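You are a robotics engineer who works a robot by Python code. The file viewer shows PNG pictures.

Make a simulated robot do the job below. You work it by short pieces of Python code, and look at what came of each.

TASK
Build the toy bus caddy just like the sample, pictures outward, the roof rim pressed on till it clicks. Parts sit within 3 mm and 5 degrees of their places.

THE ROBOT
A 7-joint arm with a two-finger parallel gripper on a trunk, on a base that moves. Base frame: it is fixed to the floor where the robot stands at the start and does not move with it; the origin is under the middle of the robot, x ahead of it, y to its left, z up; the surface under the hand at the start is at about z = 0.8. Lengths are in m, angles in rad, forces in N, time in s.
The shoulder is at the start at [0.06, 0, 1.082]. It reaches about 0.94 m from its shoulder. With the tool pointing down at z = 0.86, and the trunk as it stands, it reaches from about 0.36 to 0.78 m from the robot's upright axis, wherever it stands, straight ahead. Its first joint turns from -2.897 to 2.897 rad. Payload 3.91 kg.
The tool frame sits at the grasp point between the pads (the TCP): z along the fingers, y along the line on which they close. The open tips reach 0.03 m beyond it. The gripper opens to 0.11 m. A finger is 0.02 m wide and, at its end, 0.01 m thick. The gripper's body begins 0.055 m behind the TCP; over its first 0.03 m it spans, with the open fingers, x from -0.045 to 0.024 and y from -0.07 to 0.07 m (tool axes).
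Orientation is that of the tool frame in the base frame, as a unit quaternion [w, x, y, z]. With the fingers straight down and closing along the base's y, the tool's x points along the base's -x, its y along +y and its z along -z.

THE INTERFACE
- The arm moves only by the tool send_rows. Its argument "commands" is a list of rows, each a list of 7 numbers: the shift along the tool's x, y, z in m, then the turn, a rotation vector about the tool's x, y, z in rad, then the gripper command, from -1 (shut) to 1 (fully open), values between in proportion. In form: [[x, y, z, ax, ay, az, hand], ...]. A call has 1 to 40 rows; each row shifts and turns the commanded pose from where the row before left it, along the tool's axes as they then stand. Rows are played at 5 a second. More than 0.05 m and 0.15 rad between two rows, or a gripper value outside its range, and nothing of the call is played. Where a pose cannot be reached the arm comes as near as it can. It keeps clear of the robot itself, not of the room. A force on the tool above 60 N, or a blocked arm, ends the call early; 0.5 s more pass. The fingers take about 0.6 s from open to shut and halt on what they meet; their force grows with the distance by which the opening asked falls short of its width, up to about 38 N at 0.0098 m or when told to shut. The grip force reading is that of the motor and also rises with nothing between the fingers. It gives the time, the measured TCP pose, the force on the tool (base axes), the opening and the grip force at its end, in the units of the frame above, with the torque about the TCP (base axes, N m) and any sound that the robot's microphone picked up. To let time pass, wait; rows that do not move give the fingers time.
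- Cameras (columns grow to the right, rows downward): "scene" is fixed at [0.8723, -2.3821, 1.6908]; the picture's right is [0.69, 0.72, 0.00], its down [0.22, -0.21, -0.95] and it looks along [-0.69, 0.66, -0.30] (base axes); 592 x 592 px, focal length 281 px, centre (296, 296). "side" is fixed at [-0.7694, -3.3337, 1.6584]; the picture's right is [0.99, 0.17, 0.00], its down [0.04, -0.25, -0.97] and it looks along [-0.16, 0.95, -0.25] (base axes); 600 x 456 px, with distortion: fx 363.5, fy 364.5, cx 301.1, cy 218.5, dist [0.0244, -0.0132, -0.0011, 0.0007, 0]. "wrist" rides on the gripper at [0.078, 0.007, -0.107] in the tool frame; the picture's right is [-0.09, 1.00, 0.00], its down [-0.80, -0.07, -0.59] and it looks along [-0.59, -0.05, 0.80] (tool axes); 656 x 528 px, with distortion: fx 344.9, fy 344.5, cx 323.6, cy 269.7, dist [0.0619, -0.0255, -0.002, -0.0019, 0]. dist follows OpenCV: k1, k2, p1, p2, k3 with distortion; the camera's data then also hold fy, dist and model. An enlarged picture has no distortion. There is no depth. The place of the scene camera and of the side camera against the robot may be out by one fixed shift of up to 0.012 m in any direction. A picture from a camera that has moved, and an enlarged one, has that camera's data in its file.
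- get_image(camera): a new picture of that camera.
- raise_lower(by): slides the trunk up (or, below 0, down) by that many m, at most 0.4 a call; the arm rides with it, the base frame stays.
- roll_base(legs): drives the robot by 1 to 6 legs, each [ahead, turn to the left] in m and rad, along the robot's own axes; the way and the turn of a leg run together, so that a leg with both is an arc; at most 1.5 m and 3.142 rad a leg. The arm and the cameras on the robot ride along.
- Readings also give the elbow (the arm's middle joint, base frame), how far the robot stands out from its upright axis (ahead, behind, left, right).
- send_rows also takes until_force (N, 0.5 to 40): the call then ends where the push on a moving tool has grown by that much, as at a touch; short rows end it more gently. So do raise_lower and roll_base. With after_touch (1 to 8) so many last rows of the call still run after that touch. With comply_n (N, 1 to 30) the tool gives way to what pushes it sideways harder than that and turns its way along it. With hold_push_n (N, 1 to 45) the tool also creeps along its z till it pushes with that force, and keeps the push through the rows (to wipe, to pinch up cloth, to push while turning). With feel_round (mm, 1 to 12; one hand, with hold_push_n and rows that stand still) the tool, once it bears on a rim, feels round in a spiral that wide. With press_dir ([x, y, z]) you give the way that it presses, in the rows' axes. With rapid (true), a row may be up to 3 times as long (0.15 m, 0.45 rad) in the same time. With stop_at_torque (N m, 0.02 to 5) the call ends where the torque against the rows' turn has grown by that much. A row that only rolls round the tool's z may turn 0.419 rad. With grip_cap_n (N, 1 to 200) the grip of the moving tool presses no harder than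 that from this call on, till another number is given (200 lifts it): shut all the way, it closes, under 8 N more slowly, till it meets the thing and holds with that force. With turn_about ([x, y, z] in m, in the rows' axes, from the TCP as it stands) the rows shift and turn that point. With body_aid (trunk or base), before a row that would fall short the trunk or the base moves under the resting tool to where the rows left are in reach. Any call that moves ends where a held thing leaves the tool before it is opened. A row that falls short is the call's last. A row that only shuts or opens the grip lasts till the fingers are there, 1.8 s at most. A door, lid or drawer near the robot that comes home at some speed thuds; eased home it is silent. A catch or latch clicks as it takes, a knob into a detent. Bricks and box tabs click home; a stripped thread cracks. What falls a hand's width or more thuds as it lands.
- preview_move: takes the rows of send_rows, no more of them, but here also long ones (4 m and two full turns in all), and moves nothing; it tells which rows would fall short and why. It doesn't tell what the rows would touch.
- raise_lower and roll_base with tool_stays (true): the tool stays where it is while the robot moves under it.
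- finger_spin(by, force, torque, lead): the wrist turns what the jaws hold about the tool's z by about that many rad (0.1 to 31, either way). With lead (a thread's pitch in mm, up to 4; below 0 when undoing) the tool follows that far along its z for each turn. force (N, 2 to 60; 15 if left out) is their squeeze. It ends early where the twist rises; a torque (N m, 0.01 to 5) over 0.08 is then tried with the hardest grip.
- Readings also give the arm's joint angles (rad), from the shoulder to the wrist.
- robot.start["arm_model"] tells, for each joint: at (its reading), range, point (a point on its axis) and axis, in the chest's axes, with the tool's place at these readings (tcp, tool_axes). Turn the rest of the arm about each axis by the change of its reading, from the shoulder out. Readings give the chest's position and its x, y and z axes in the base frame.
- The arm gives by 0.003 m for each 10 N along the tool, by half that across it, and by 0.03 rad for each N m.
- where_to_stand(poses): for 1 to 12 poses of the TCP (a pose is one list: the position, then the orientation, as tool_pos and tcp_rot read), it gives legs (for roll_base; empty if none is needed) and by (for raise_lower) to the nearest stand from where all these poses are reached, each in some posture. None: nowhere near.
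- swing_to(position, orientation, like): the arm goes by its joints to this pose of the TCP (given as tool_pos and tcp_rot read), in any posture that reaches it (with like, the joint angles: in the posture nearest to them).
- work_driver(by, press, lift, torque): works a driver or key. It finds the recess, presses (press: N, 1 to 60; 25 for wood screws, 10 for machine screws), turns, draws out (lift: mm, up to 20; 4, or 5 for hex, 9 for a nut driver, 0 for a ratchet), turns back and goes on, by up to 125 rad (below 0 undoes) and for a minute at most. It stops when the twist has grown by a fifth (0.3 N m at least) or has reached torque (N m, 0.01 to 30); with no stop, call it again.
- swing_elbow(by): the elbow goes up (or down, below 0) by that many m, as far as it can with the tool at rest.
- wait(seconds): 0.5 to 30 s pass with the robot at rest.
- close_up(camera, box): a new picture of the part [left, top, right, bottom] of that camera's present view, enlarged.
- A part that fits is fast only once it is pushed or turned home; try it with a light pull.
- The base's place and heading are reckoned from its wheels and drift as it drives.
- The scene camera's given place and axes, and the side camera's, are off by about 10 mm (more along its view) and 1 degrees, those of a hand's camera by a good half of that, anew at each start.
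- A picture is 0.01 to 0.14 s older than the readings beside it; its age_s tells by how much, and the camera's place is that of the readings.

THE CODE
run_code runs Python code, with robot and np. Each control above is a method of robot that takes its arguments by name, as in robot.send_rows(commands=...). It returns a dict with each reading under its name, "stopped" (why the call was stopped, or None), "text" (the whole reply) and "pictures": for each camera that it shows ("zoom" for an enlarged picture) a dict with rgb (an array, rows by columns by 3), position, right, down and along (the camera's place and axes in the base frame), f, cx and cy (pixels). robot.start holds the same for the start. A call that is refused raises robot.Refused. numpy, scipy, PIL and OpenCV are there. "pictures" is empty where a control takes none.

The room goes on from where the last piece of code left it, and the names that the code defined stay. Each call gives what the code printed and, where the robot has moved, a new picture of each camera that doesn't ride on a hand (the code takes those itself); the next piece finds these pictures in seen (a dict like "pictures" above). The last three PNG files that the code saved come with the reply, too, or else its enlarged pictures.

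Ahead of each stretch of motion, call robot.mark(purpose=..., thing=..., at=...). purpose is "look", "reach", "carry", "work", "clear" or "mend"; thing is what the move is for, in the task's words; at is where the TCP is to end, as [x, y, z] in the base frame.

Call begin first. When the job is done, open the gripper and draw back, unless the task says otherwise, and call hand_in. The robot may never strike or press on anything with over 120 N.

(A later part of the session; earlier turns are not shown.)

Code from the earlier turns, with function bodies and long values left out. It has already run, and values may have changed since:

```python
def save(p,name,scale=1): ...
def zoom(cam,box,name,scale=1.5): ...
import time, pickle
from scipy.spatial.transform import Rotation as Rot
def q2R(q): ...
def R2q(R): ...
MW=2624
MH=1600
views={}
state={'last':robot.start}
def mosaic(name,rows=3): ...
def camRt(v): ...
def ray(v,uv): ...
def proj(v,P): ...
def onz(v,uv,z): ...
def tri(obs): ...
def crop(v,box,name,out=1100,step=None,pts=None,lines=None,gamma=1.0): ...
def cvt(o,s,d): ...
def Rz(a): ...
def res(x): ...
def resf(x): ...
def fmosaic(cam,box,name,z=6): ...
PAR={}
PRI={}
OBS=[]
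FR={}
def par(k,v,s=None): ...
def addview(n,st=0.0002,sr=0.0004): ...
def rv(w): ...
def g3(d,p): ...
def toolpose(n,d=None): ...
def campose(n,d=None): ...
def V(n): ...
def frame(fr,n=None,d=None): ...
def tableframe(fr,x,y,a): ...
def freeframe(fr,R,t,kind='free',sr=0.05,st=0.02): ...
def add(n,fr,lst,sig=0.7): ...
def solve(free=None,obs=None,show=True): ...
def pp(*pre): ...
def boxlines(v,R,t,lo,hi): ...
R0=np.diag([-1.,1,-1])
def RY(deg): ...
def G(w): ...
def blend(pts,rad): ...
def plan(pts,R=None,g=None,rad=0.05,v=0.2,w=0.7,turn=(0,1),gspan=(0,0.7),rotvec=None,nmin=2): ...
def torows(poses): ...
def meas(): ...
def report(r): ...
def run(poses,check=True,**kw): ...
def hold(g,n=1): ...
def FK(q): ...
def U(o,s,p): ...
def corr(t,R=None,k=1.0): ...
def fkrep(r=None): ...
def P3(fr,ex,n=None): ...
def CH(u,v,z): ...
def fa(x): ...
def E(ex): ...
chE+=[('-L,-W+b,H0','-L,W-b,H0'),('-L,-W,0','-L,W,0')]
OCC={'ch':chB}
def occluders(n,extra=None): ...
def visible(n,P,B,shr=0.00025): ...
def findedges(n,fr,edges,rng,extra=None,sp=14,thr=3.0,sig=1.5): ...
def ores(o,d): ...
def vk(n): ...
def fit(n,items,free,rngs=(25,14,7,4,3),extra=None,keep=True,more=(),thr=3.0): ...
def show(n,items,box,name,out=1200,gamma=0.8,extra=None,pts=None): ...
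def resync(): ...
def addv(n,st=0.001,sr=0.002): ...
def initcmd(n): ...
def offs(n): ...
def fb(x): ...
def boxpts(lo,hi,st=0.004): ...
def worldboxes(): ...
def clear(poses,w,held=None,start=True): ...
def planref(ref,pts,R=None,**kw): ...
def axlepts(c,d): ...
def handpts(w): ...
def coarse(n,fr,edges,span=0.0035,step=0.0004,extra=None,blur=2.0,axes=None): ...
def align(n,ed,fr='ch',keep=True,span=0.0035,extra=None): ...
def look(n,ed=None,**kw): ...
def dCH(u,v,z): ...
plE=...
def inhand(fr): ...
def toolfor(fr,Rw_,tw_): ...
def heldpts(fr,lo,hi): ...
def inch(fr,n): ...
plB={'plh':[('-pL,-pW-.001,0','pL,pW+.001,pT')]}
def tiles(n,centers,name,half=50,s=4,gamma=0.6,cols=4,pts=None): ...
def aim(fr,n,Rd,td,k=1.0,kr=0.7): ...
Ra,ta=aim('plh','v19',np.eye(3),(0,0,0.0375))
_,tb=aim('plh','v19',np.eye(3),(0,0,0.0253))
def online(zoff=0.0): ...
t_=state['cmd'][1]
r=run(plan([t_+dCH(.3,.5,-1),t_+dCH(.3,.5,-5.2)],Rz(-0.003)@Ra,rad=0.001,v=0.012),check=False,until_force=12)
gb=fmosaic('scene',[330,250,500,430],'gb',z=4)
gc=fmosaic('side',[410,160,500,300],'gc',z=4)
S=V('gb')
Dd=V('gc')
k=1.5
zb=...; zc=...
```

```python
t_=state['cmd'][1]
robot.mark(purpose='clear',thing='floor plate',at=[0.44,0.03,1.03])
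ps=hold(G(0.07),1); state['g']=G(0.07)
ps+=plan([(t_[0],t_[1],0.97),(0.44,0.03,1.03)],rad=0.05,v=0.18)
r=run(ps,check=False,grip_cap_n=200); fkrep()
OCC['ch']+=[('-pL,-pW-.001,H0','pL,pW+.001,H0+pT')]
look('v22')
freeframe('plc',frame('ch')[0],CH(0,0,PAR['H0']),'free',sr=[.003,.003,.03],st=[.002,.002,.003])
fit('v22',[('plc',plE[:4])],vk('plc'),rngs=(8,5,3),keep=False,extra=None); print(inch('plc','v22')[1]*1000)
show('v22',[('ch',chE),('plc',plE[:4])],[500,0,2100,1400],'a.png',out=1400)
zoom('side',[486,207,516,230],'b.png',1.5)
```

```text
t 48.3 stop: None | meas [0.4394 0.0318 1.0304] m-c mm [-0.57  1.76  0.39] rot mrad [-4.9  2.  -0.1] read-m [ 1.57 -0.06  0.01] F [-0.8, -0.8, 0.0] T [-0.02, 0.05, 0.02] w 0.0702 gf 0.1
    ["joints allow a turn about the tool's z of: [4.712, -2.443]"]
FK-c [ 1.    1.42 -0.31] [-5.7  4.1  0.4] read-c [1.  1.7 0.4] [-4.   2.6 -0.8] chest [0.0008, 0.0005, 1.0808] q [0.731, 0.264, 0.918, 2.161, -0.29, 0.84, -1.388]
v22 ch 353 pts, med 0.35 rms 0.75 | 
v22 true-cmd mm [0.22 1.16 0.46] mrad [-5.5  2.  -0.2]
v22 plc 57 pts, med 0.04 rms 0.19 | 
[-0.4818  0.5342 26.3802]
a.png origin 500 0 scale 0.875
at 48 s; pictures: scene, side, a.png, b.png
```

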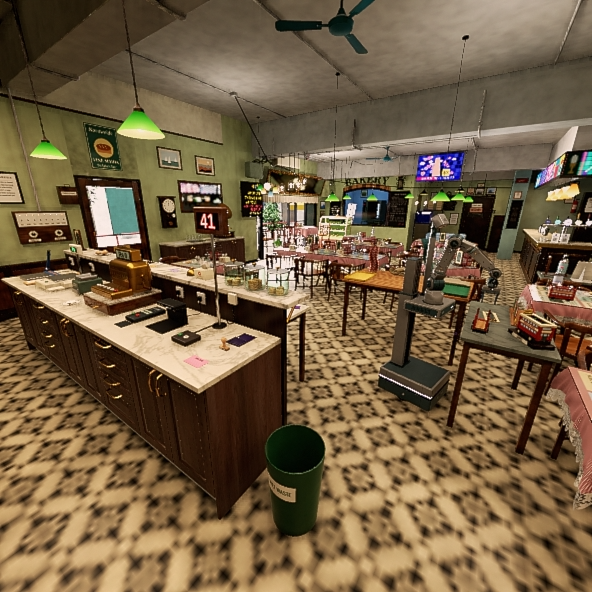

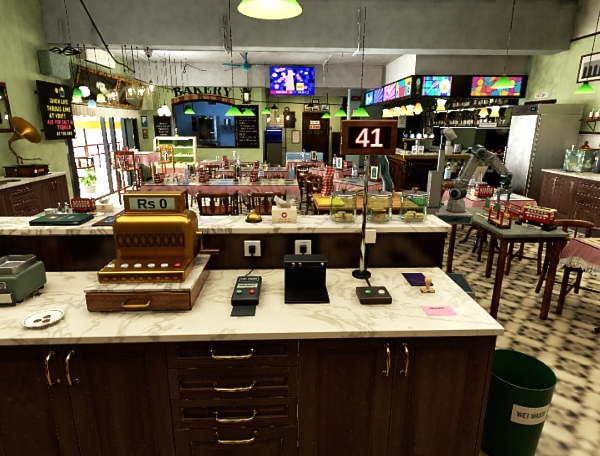

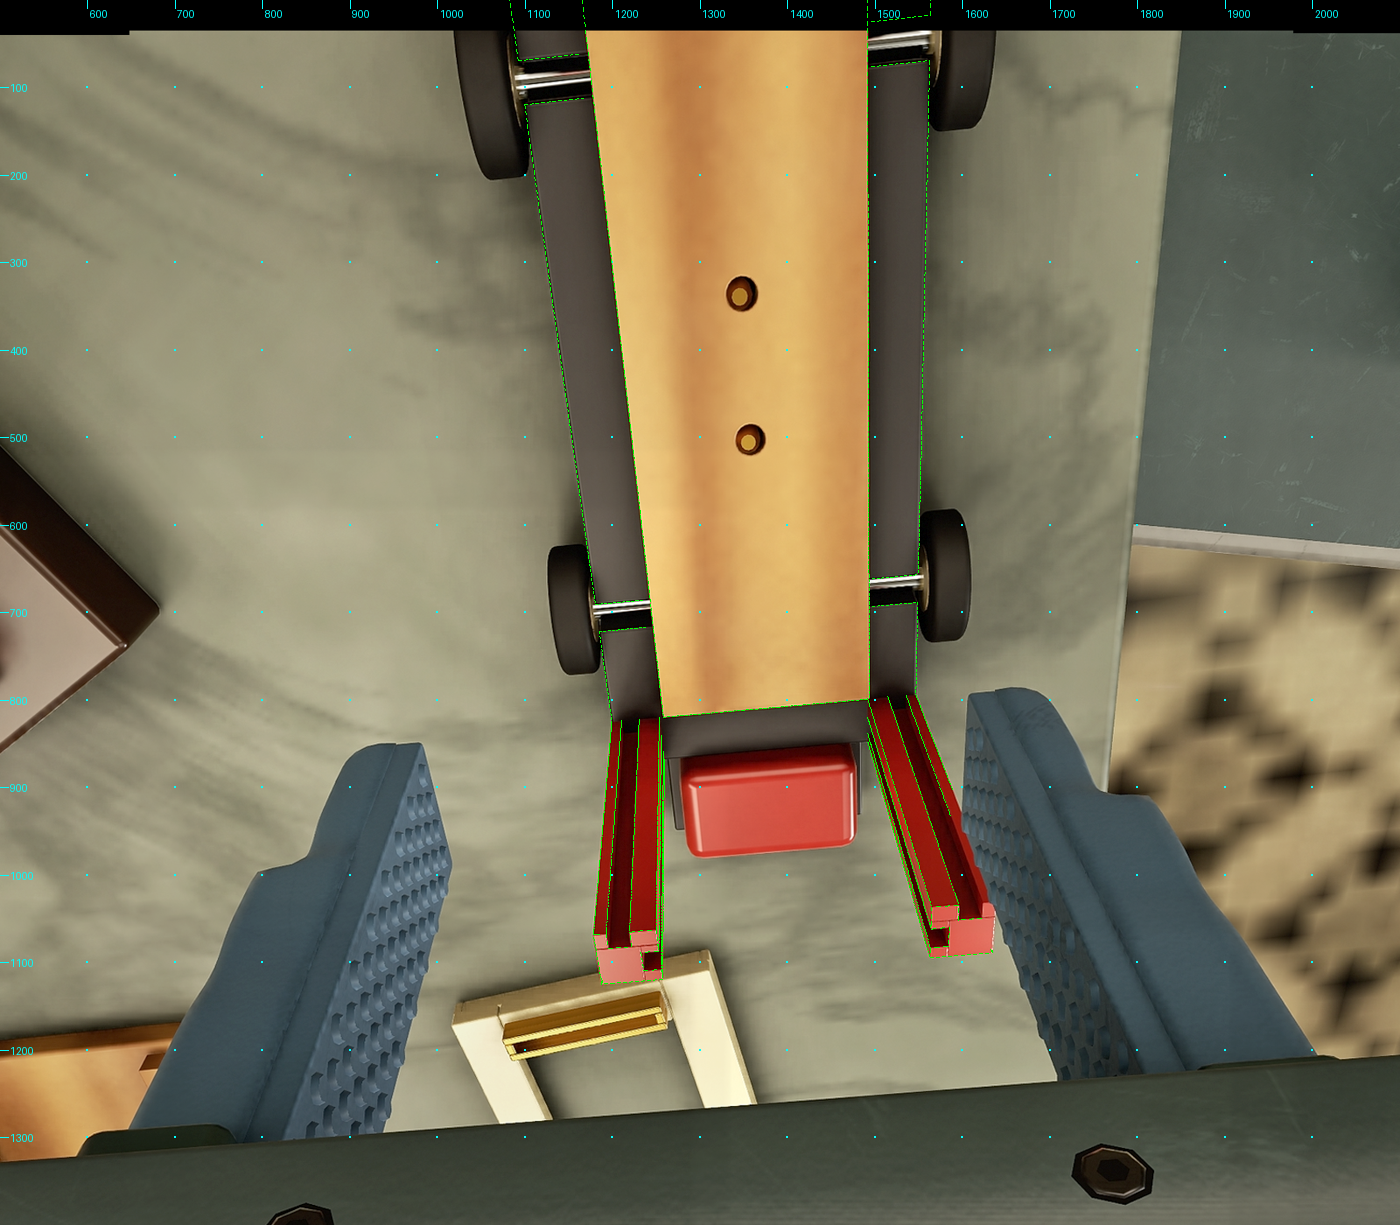

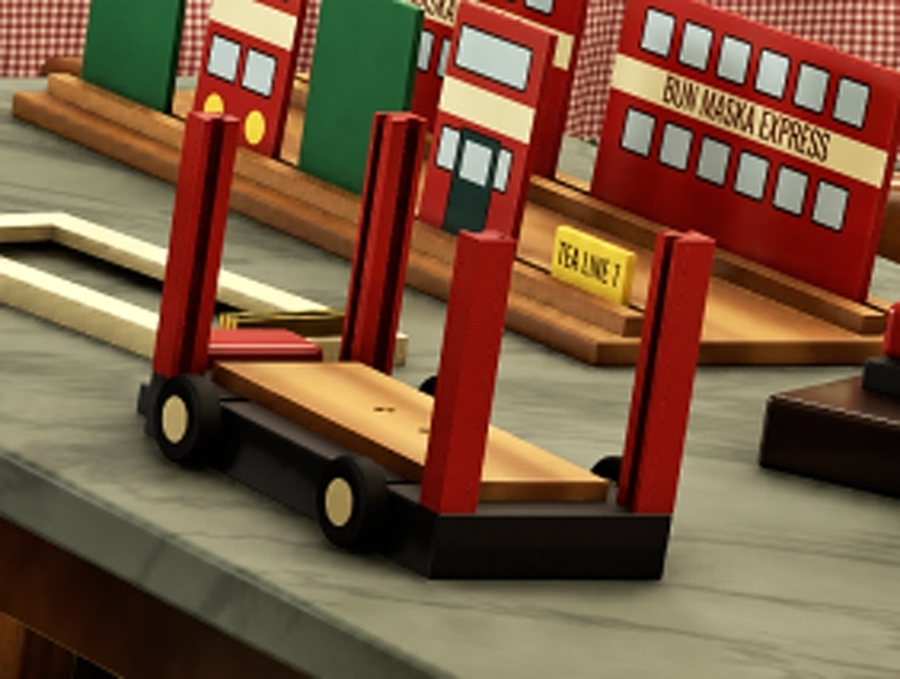

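```python
robot.mark(purpose='reach',thing='first side panel',at=[0.686,0.372,0.918])
r=robot.roll_base(legs=[[0.0,1.396],[0.235,0.0]],tool_stays=True); report(r); print(r['text'])
```

```text
t 64.9 stop: None | meas [0.4401 0.0283 1.03  ] m-c mm [ 0.1  -1.66  0.03] rot mrad [0.5 3.4 0.9] read-m [ 0.5  -0.44 -0.13] F [-0.2, 1.1, -0.5] T [0.02, 0.01, 0.01] w 0.0702 gf 0.1
t: 64.9
tool_pos: [0.4406, 0.0279, 1.0299]
tcp_rot: [-0.001, 0.769, -0.64, 0.0]
contact_force: [-0.2, 1.1, -0.5]
torque: [0.02, 0.01, 0.01]
grip_width: 0.0702
gripper_force: 0.1
joint angles: [2.122, 0.377, 0.154, 1.864, -0.07, 0.904, -2.278]
elbow: [0.1834, 0.1795, 1.4194]
trunk travel left (down, up): [-0.527, 0.083]
robot x, y, heading: [0.0378, 0.2266, 1.412]
stands out: [0.25, 0.257, 0.258, 0.491]
chest position: [0.0386, 0.2292, 1.083]
chest axes: [[0.1595, 0.9872, 0.0001], [-0.9872, 0.1595, 0.0001], [0.0001, -0.0001, 1.0]]
at 65 s; pictures: scene, side
```

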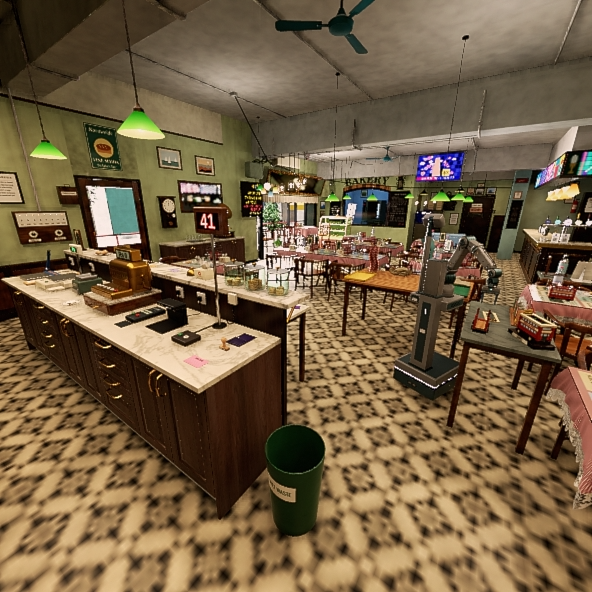

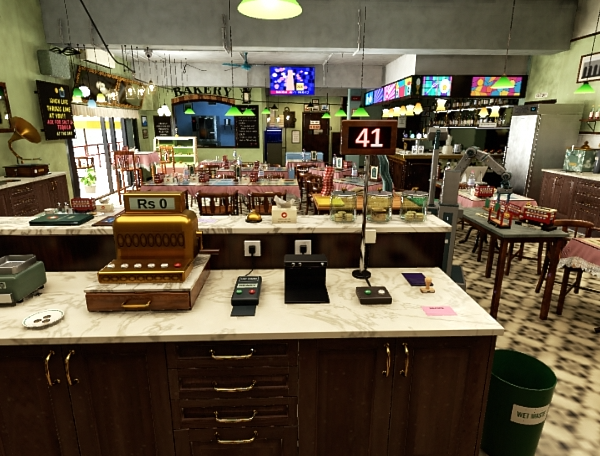

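```python
mosaic('v23'); addv('v23',0.001,0.001)
show('v23',[('ch',chE),('plc',plE[:4])],[700,0,1900,1300],'a.png',out=1300)
```

```text
a.png origin 700 0 scale 1.0
at 65 s; pictures: a.png
```

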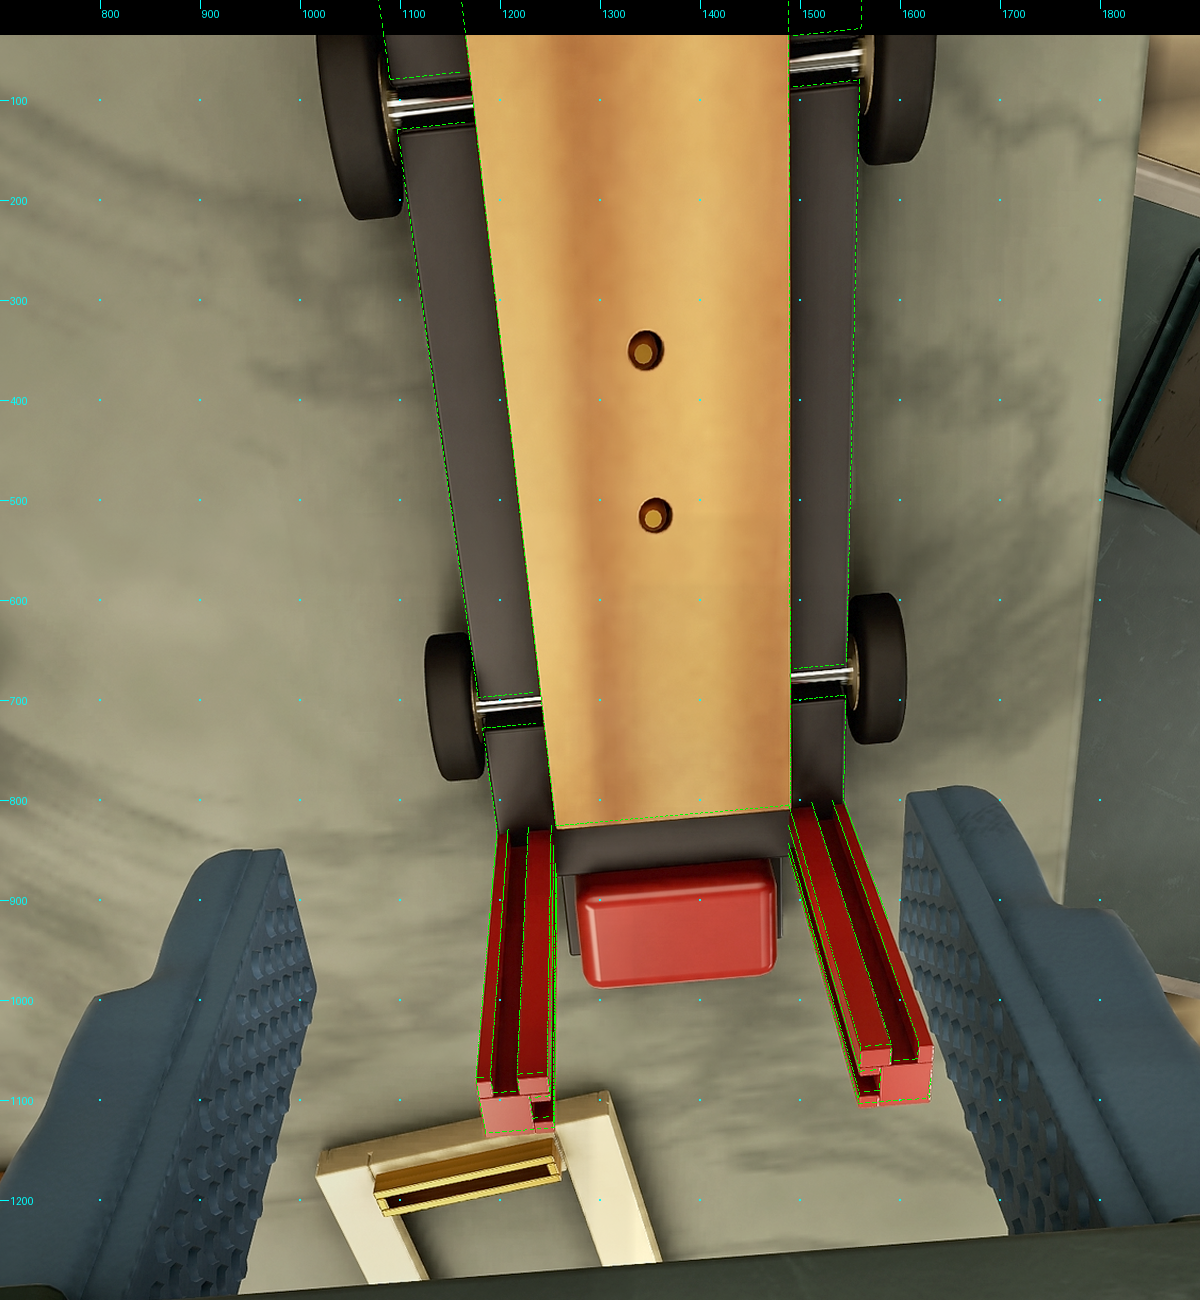

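```python
align('v23',chE); pp('v23*')
ud=np.array([np.cos(np.radians(101.6)),np.sin(np.radians(101.6)),0])
s2c=np.array([0.6825,0.391,0.915])
ps=plan([(0.60,0.29,1.035),s2c-0.03*ud+[0,0,0.066]],RY(101.6),G(0.04),rad=0.1,v=0.2)
clear(ps,0.07)
r=run(ps); fkrep()
mosaic('v24'); addv('v24',0.001,0.0015); crop(views['v24'],[0,0,MW,MH],'a.png',out=1312)
```

```text
v23 ch 365 pts, med 0.39 rms 0.84 | 
v23 true-cmd mm [ 0.11 -2.52 -0.29] mrad [0.6 2.2 0.5]
v23_tx=0.01±0.09; v23_rx=0.01±0.72; v23_ty=-0.86±0.14; v23_ry=-1.19±0.47; v23_tz=-0.32±0.09; v23_rz=-0.35±0.40

preview: every row is in reach
t 68.1 stop: None | meas [0.6864 0.361  0.9819] m-c mm [-2.16 -0.61  0.88] rot mrad [0.7 2.1 1.2] read-m [ 0.83 -1.    0.32] F [-0.3, -0.2, -0.3] T [-0.01, -0.01, 0.03] w 0.0413 gf 0.0
    ["joints allow a turn about the tool's z of: [5.061, -1.745]"]
FK-c [-0.09 -0.45  2.39] [0.4 1.7 4.6] read-c [-1.33 -1.61  1.2 ] [-1.5  1.3  2.9] chest [0.0387, 0.2292, 1.0828] q [1.415, 0.866, 0.222, 1.155, -0.185, 1.141, -1.559]
a.png origin 0 0 scale 0.5
at 68 s; pictures: scene, side, a.png
```

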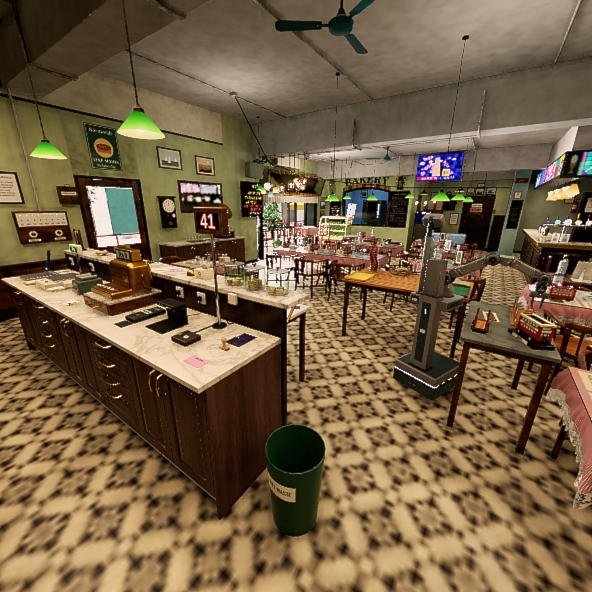

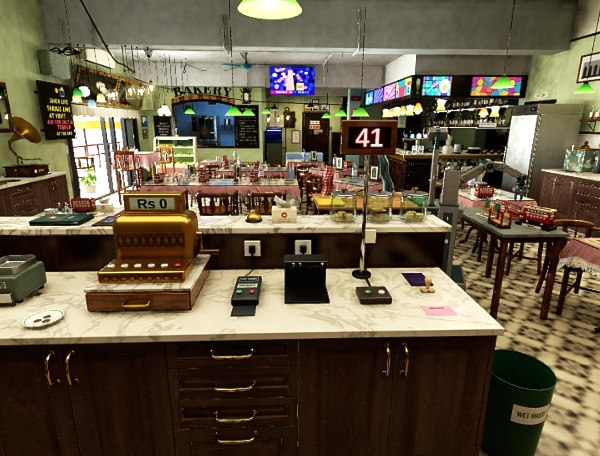

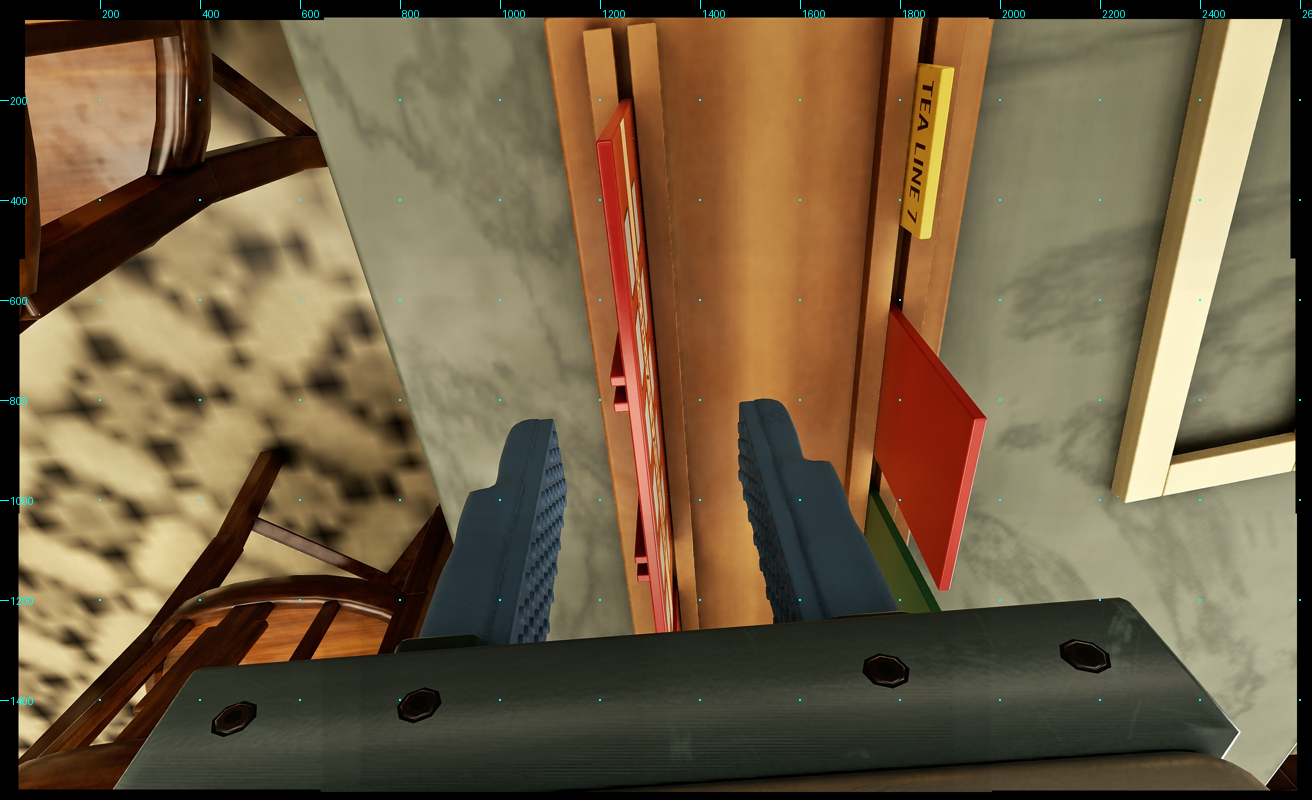

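```python
tiles('v24',[(1230,245),(1255,785),(1300,1135),(1950,850),(1885,1170),(1800,630),(1875,150),(1840,460)],'a.png',half=60,s=3,gamma=0.8)
tiles('v24',[(2250,985),(2340,945),(1240,70),(1300,70)],'b.png',half=60,s=3,gamma=0.8)
crop(views['sd0'],[170,100,650,370],'c.png',out=1680)
```

```text
c.png origin 170 100 scale 3.5
at 68 s; pictures: a.png, b.png, c.png
```

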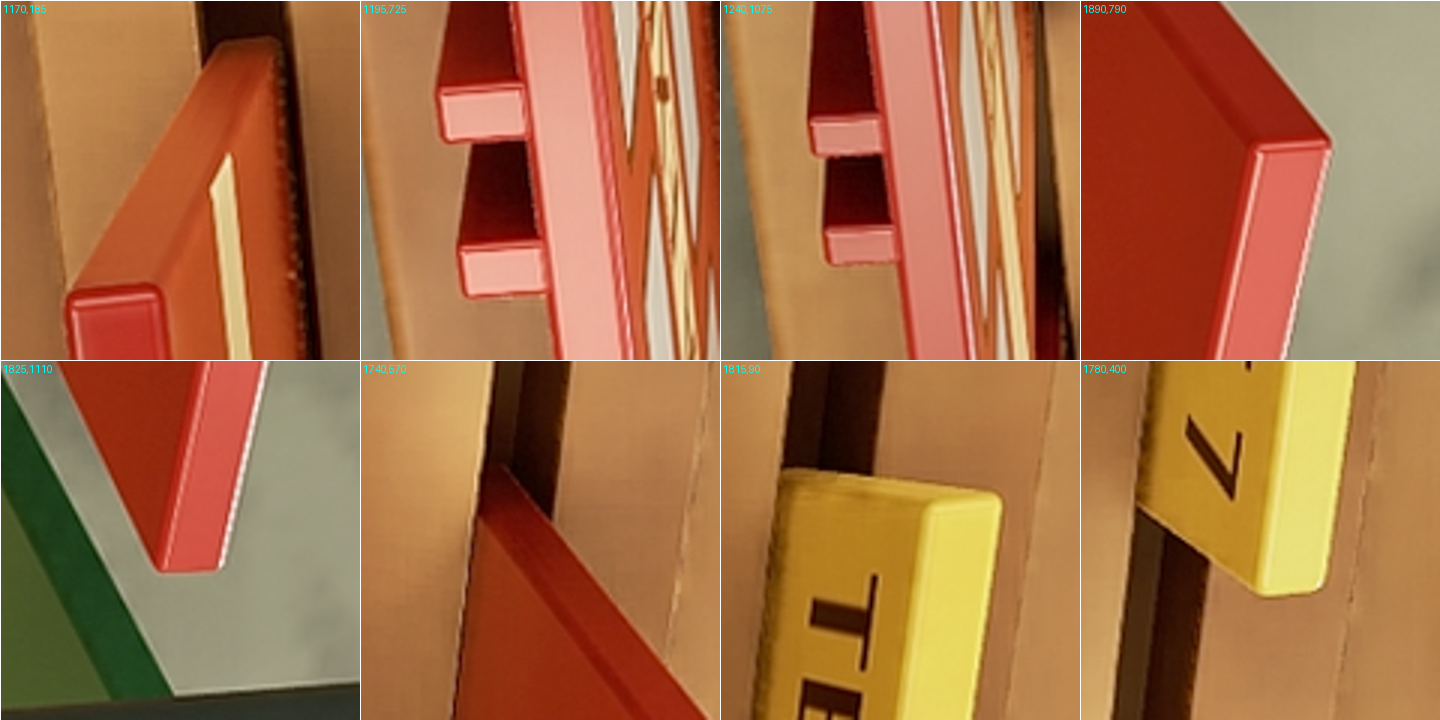

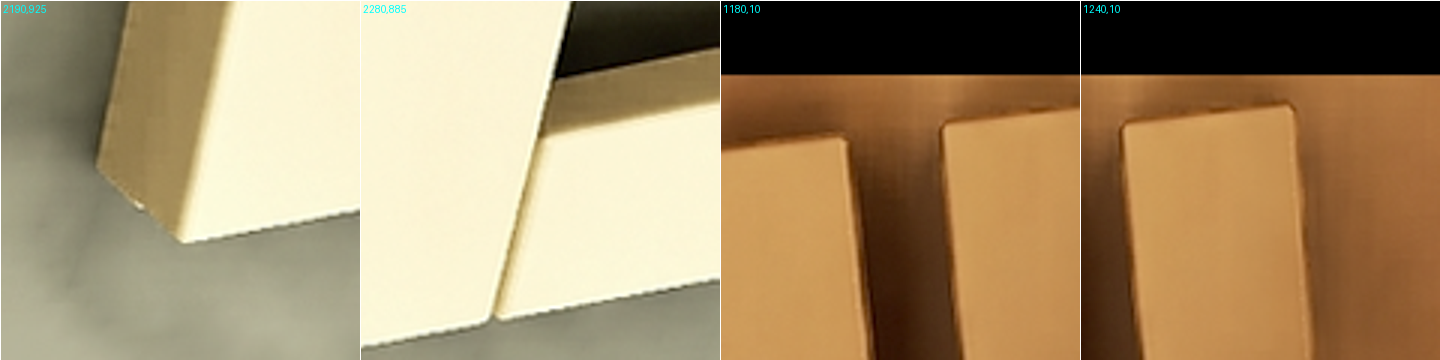

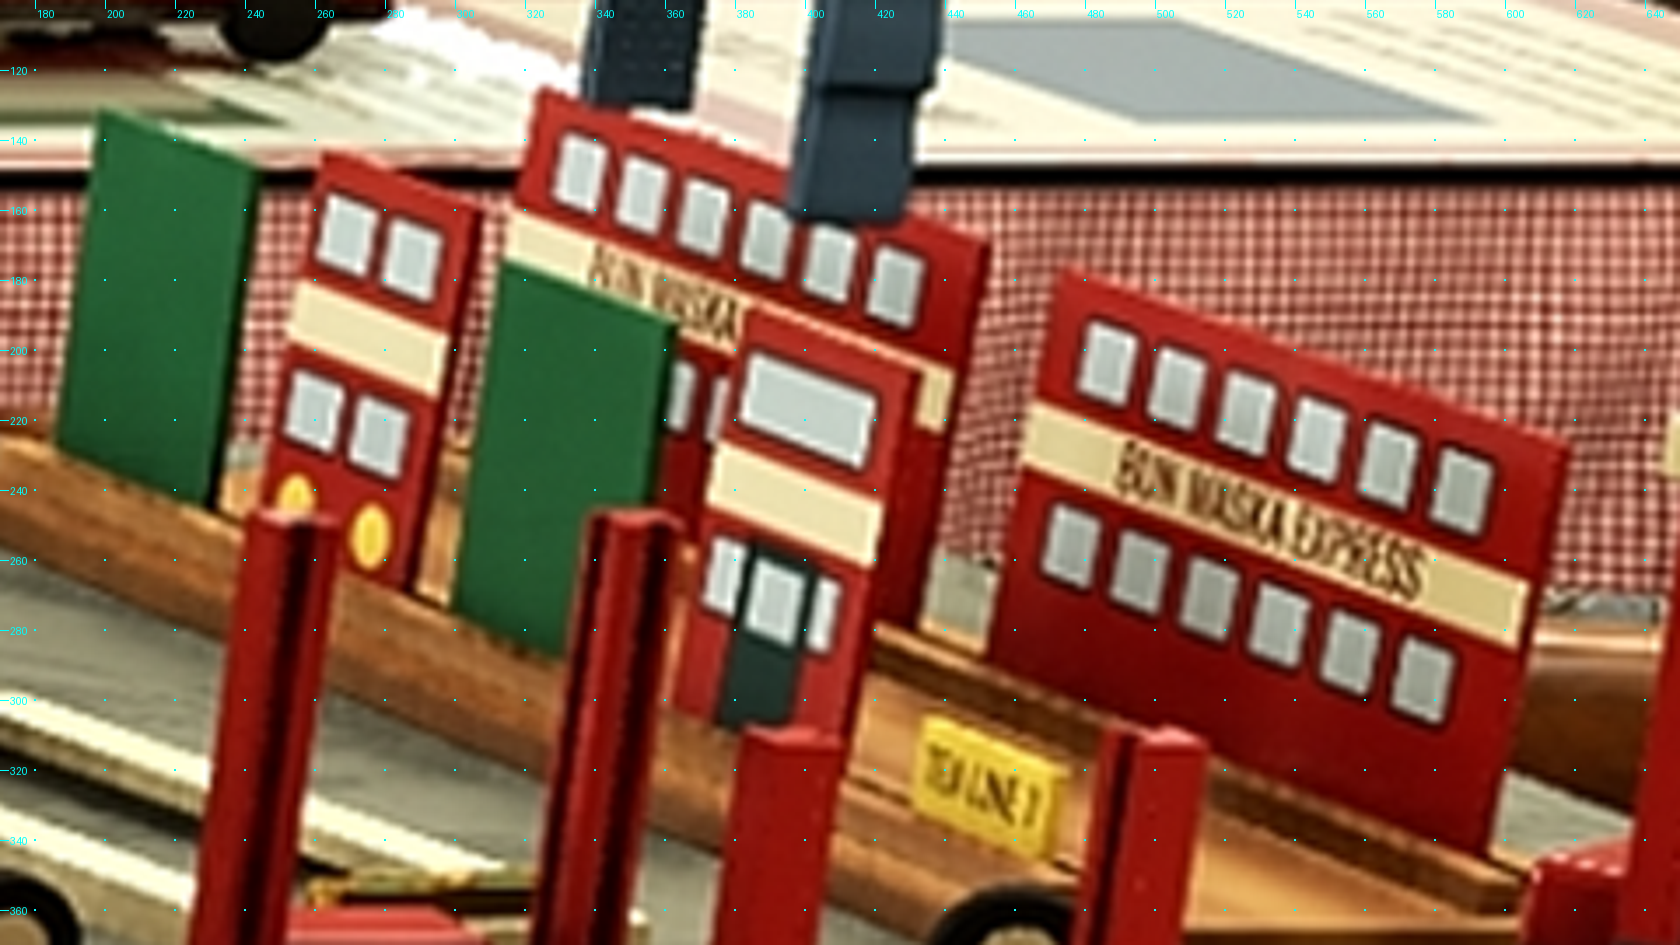

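```python
for k_,v_ in dict(sL=.094,sH=.104,sT=.002,rc=.033,rg=.0025,rt=.003,rd=.004,eL=.033,gL=.0255,gT=.002).items(): par(k_,v_)
par('gH',.031,.003); par('sH',.104,.002); par('zr',0.811,0.003); par('dL',0.0355,0.002); par('dH',0.097,0.002)
Rk=Rz(np.radians(101.6))
def rackframe(fr,x,y):
    freeframe(fr,Rk,[x,y,0.811],'free',sr=[.06,.06,.01],st=[.01,.01,.003])
    FR[fr]=('rack',Rk); PRI.pop(fr+'_tz'); PAR.pop(fr+'_tz'); PAR.pop(fr+'_ry'); PRI.pop(fr+'_ry')
_frame=frame
def frame(fr,n=None,d=None):
    d=d or PAR
    if fr in FR and FR[fr][0]=='rack': return rv([0,0,d[fr+'_rz']])@FR[fr][1]@rv([d[fr+'_rx'],0,0]),np.array([d[fr+'_tx'],d[fr+'_ty'],d['zr']])
    return _frame(fr,n,d)
for fr,x_,y_ in[('s2',.680,.391),('s1',.635,.602),('bk',.582,.391),('ft',.544,.565),('g1',.52,.653),('g2',.558,.475),('sg',.596,.301)]: rackframe(fr,x_,y_)
add('v24','s2',cvt((1170,185),3,[('-sL,-sT,sH',(65,289)),('-sL,sT,sH',(162,280)),('-sL,sT,0',(278,35)),('-sL,-sT,0',(216,41))])+cvt((1195,725),3,[('-rc-rg-rt,-sT-rd,sH',(75,86)),('-rc-rg,-sT-rd,sH',(82,145)),('-rc-rg-rt,-sT,sH',(163,80)),('-rc+rg,-sT-rd,sH',(96,244)),('-rc+rg+rt,-sT-rd,sH',(102,300)),('-rc+rg+rt,-sT,sH',(188,293))])+cvt((1240,1075),3,[('rc-rg-rt,-sT-rd,sH',(87,116)),('rc-rg,-sT-rd,sH',(92,159)),('rc+rg,-sT-rd,sH',(102,227)),('rc+rg+rt,-sT-rd,sH',(106,267)),('rc+rg+rt,-sT,sH',(178,262))]))
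add('v24','bk',cvt((1890,790),3,[('-eL,-sT,sH',(170,140)),('-eL,sT,sH',(254,137))])+cvt((1825,1110),3,[('eL,-sT,sH',(157,213)),('eL,sT,sH',(224,211))])+cvt((1740,570),3,[('-eL,sT,0',(140,103))]))
add('v24','sg',cvt((1815,90),3,[('-gL,-gT,gH',(207,138)),('-gL,gT,gH',(284,133))])+cvt((1780,400),3,[('gL,-gT,gH',(174,238)),('gL,gT,gH',(246,232))]))
add('v0','sg',cvt((2100,800),1.5,[('-gL,gT,gH',(297,367)),('-gL,-gT,gH',(295,382)),('gL,gT,gH',(567,303)),('gL,-gT,gH',(565,318))]),1.0)
add('v24','rim',cvt((2190,925),3,[('-rL,rW,rH',(181,243)),('-rL,rW,0',(95,167))])+cvt((2280,885),3,[('-rL+rw,rW-rw,rH',(177,138))]),1.2)
for fr,hl_,h_,a,b_,a2,b2 in[('s2','sL','sH',(1060,264),(1565,445),(1072,300),None),('s1','sL','sH',(537,87),(985,243),(1033,193),(1064,288)),('bk','eL','sH',(746,299),(918,373),(841,285),(848,320)),('ft','eL','sH',(323,149),(477,208),(823,197),(829,226)),('g1','dL','dH',(100,108),(255,168),(802,166),(808,190)),('g2','dL','dH',(502,260),(670,323),(818,250),(824,285)),('sg','gL','gH',(922,715),(1062,770),(805,468),(811,500))]:
    add('sd0',fr,cvt((170,100),3.5,[(f'{hl_},sT,{h_}',a),(f'-{hl_},sT,{h_}',b_)]),1.2)
    add('sc0',fr,cvt((0,0),1.2755,[(f'{hl_},0,{h_}',a2)]+([(f'-{hl_},0,{h_}',b2)] if b2 else [])),2)
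t0=time.time(); solve(show=False); print(time.time()-t0)
def resid(*ns): print(' '.join(f"{o['n']}/{o['fr']}:{np.sqrt(np.mean(ores(o,PAR)**2)):.2f}({np.abs(ores(o,PAR)).max():.1f})" for o in OBS if o['n'] in ns))
resid('v24','sd0','sc0'); pp('sL','sH','sT','rc','rg','rt','rd','eL','gL','gT','gH','zr','dL','dH','rL','rW','rH','rim*'); pp('s2*','s1*','bk*','ft*','g1_*','g2*','sg*','v24*'); offs('v24')
```

```text
14.49895429611206
sc0/ch:1.10(2.0) sc0/pl:1.32(3.4) sd0/ch:0.78(1.6) sd0/pl:0.72(1.7) sc0/rim:0.51(1.0) sd0/rim:1.65(3.5) v24/s2:0.22(0.4) v24/bk:0.44(0.8) v24/sg:0.46(0.8) v24/rim:0.75(1.0) sd0/s2:0.71(1.2) sc0/s2:1.15(1.6) sd0/s1:0.51(0.9) sc0/s1:1.26(2.3) sd0/bk:1.59(1.9) sc0/bk:0.60(0.9) sd0/ft:0.44(0.6) sc0/ft:0.78(1.2) sd0/g1:0.55(0.9) sc0/g1:2.95(5.9) sd0/g2:0.33(0.5) sc0/g2:0.43(0.7) sd0/sg:1.21(2.2) sc0/sg:0.60(0.8)
rim_x=423.97±0.36; rim_y=324.91±0.46; rim_a=5060.52±1.61; rL=108.57±0.30; rW=47.66±0.13; rH=12.24±0.23; sL=94.84±0.39; sH=103.78±0.64; sT=1.89±0.04; rc=32.11±0.14; rg=2.52±0.06; rt=2.94±0.08; rd=4.12±0.07; eL=33.52±0.16; gL=25.02±0.08; gT=1.99±0.06; gH=29.46±0.88; zr=812.34±1.02; dL=35.70±0.84; dH=95.90±0.89
v24_tx=0.04±0.61; v24_rx=-1.14±0.97; v24_ty=-1.68±0.54; v24_ry=1.31±1.41; v24_tz=1.08±0.69; v24_rz=0.34±1.34; s2_tx=678.06±0.57; s2_rx=47.07±1.76; s2_ty=393.18±0.72; s2_rz=8.59±1.62; s1_tx=635.16±5.19; s1_rx=0.68±50.69; s1_ty=604.43±2.59; s1_rz=7.75±5.22; bk_tx=576.16±0.58; bk_rx=43.27±2.56; bk_ty=391.69±0.68; bk_rz=11.83±2.32; ft_tx=542.59±5.19; ft_rx=-1.96±50.62; ft_ty=566.65±2.51; ft_rz=3.08±8.61; g1_tx=519.56±4.91; g1_rx=-6.38±51.74; g1_ty=654.21±2.84; g1_rz=2.58±8.77; g2_tx=557.47±4.90; g2_rx=-5.93±51.72; g2_ty=477.38±2.50; g2_rz=1.36±8.67; sg_tx=594.62±1.35; sg_rx=10.43±44.71; sg_ty=303.37±0.55; sg_rz=8.91±2.60
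v24 true-cmd mm [-2.13 -2.29  1.96] mrad [-0.4  3.4  1.5]
at 68 s; pictures: none, as the robot has not moved
```

```python
def offvec(n): return toolpose(n)[1]-views[n]['cmd'][1]
rka=101.6+np.degrees(0.009); Rk2=Rz(np.radians(rka))
TL=np.radians(17)
o_=frame('s2')[1]
tp=o_+Rk2@np.array([0.002,-0.0006,PAR['sH']-0.015]); Rp_=RY(rka)@rv([0,TL,0]); off=offvec('v24')
ps=plan([tp+[0,0,0.058]-off,tp-off],Rp_,G(0.028),rad=0.02,v=0.1,w=0.6,turn=(0,0.5))
robot.mark(purpose='reach',thing='first side panel',at=list(map(float,tp)))
r=run(ps); fkrep()
mosaic('v25'); addv('v25',0.001,0.0015)
sE=[('-sL,sT,sH','sL,sT,sH'),('-sL,sT,0','sL,sT,0'),('-sL,-sT,sH','-rc-rg-rt,-sT,sH'),('-rc+rg+rt,-sT,sH','rc-rg-rt,-sT,sH'),('rc+rg+rt,-sT,sH','sL,-sT,sH')]
sB=[('-sL,-sT,0','sL,sT,sH')]
for a in'+-':
    sE+=[(f'{a}sL,-sT,sH',f'{a}sL,sT,sH'),(f'{a}sL,sT,0',f'{a}sL,sT,sH'),(f'{a}sL,-sT,0',f'{a}sL,-sT,sH')]
    for b_ in'+-':
        x0,x1=f'{a}rc{b_}rg',f'{a}rc{b_}(rg+rt)'
        sE+=[(f'{x0},-sT,sH',f'{x0},-sT-rd,sH'),(f'{x1},-sT,sH',f'{x1},-sT-rd,sH'),(f'{x0},-sT-rd,sH',f'{x1},-sT-rd,sH'),(f'{x0},-sT-rd,.015',f'{x0},-sT-rd,sH'),(f'{x1},-sT-rd,.015',f'{x1},-sT-rd,sH')]
        sB.append((f'{x0},-sT-rd,.012',f'{x1},0,sH'))
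show('v25',[('s2',sE)],[900,0,2300,1300],'a.png',out=1400,extra={'s2':sB})
```

```text
preview: every row is in reach
t 70.1 stop: None | meas [0.6788 0.3968 0.8993] m-c mm [-1.53 -0.72  0.16] rot mrad [ 5.6  2.  -0.1] read-m [ 0.68 -0.42 -0.32] F [0.6, 0.0, -0.3] T [-0.01, 0.0, -0.01] w 0.0292 gf 0.1
    ["joints allow a turn about the tool's z of: [5.061, -1.92]"]
FK-c [ 0.09 -1.05  0.99] [3.7 2.7 1.1] read-c [-0.85 -1.15 -0.16] [ 3.9  1.8 -1. ] chest [0.0387, 0.2292, 1.0828] q [1.176, 0.967, 0.049, 1.22, -0.396, 1.009, -1.299]
a.png origin 900 0 scale 1.0
at 70 s; pictures: scene, side, a.png
```

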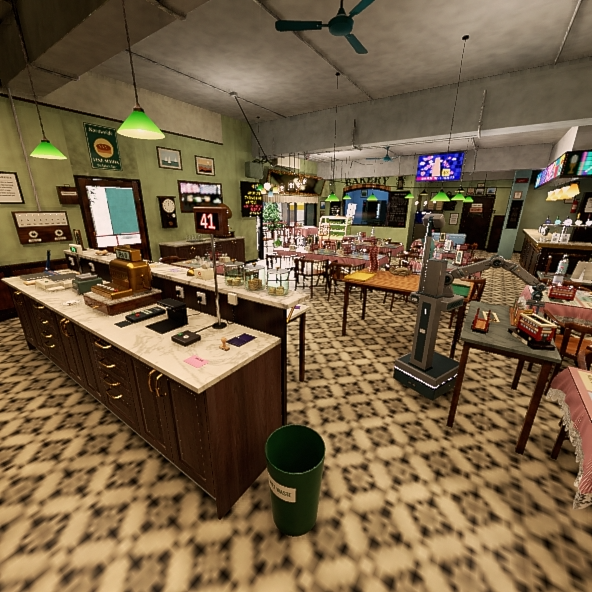

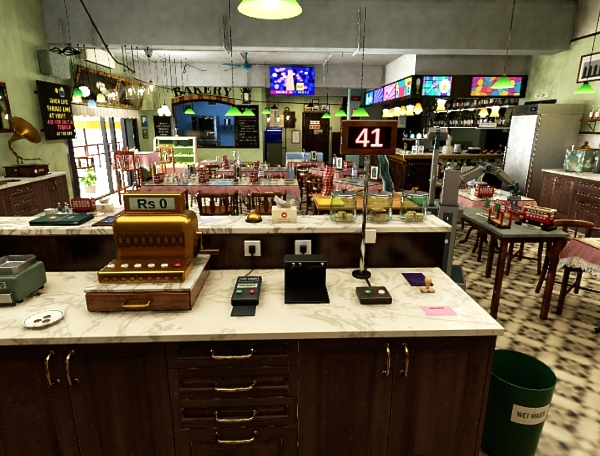

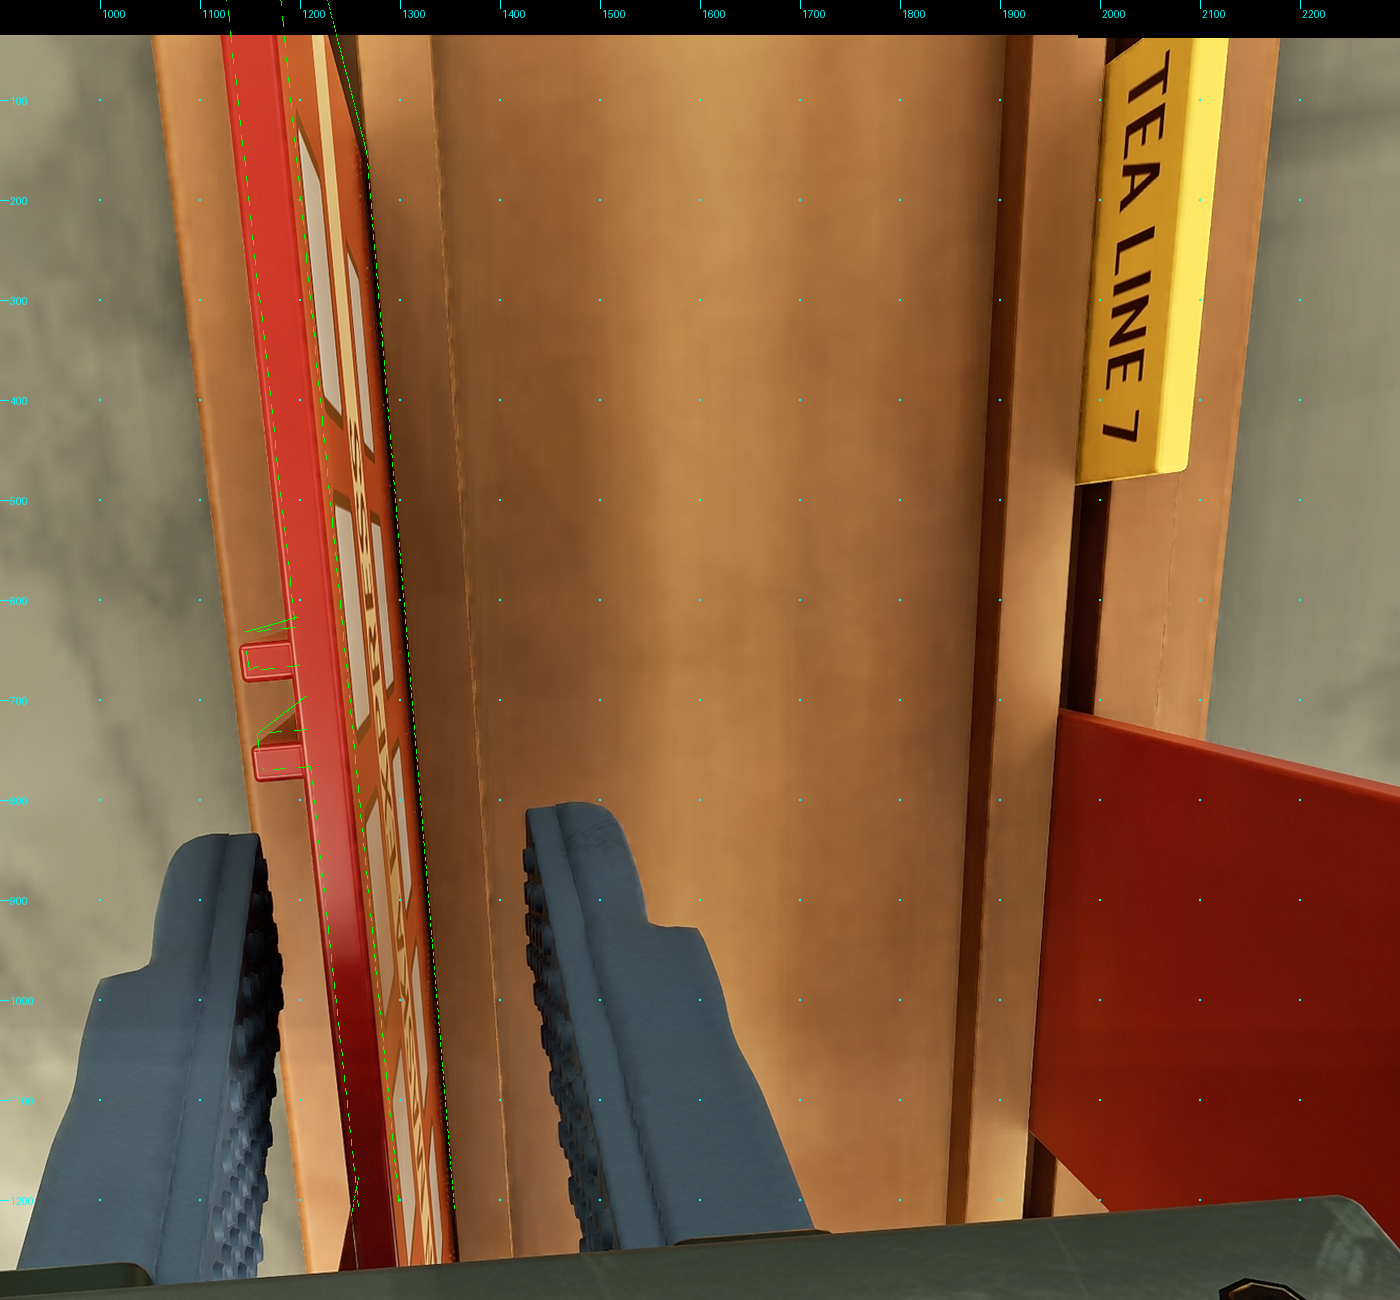

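```python
add('v25','s2',cvt((900,0),1,[('-rc-rg-rt,-sT-rd,sH',(239,644)),('-rc-rg,-sT-rd,sH',(243,683)),('-rc+rg,-sT-rd,sH',(251,746)),('-rc+rg+rt,-sT-rd,sH',(255,782))]),1.0)
add('v25','sg',cvt((900,0),1,[('gL,gT,gH',(1188,470))]),1.0)
solve(vk('v25'),OBS[-2:])
sEtop=[e for e in sE if e[0].endswith('sH') and e[1].endswith('sH')]
fit('v25',[('s2',sEtop)],vk('v25'),rngs=(4,3),extra={'s2':sB},more=OBS[-2:]); offs('v25')
r=run(hold(-1),check=False)
mosaic('v26'); addv('v26',0.001,0.0015)
Rt_,tt_=toolpose('v25')
Rh=rv([0,-TL,0])@R0; th=Rt_.T@(frame('s2')[1]-tt_); print(th, Rot.from_matrix(Rt_.T@Rk2@Rh.T).as_rotvec()); th[1]=0
ry=Rot.from_matrix(Rt_.T@Rk2@Rh.T).as_rotvec()[1]
freeframe('s2h',rv([0,ry,0])@Rh,th,'held',sr=[.002,.002,.002],st=[.002,.0005,.001])
show('v26',[('s2h',sE)],[1000,0,1600,1000],'a.png',out=1500,extra={'s2h':sB})
```

```text
v25/s2:0.36(0.7) v25/sg:0.34(0.5)
v25 s2 63 pts, med 1.06 rms 1.37 | 
v25 true-cmd mm [-1.93 -1.82 -0.16] mrad [4.5 2.6 0. ]
t 70.7 stop: None | meas [0.6787 0.3969 0.8993] m-c mm [-1.62 -0.65  0.16] rot mrad [ 5.3  3.5 -0.3] read-m [ 0.66 -0.5  -0.32] F [0.0, -0.1, 0.7] T [0.02, 0.08, -0.02] w 0.0034 gf 38.2
    ['mean force: [-0.51, -0.2, 0.37]', "joints allow a turn about the tool's z of: [5.061, -1.92]"]
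[-0.0226  0.0008  0.0837] [0.0015 0.005  0.0005]
a.png origin 1000 0 scale 1.5
at 71 s; pictures: scene, side, a.png
```

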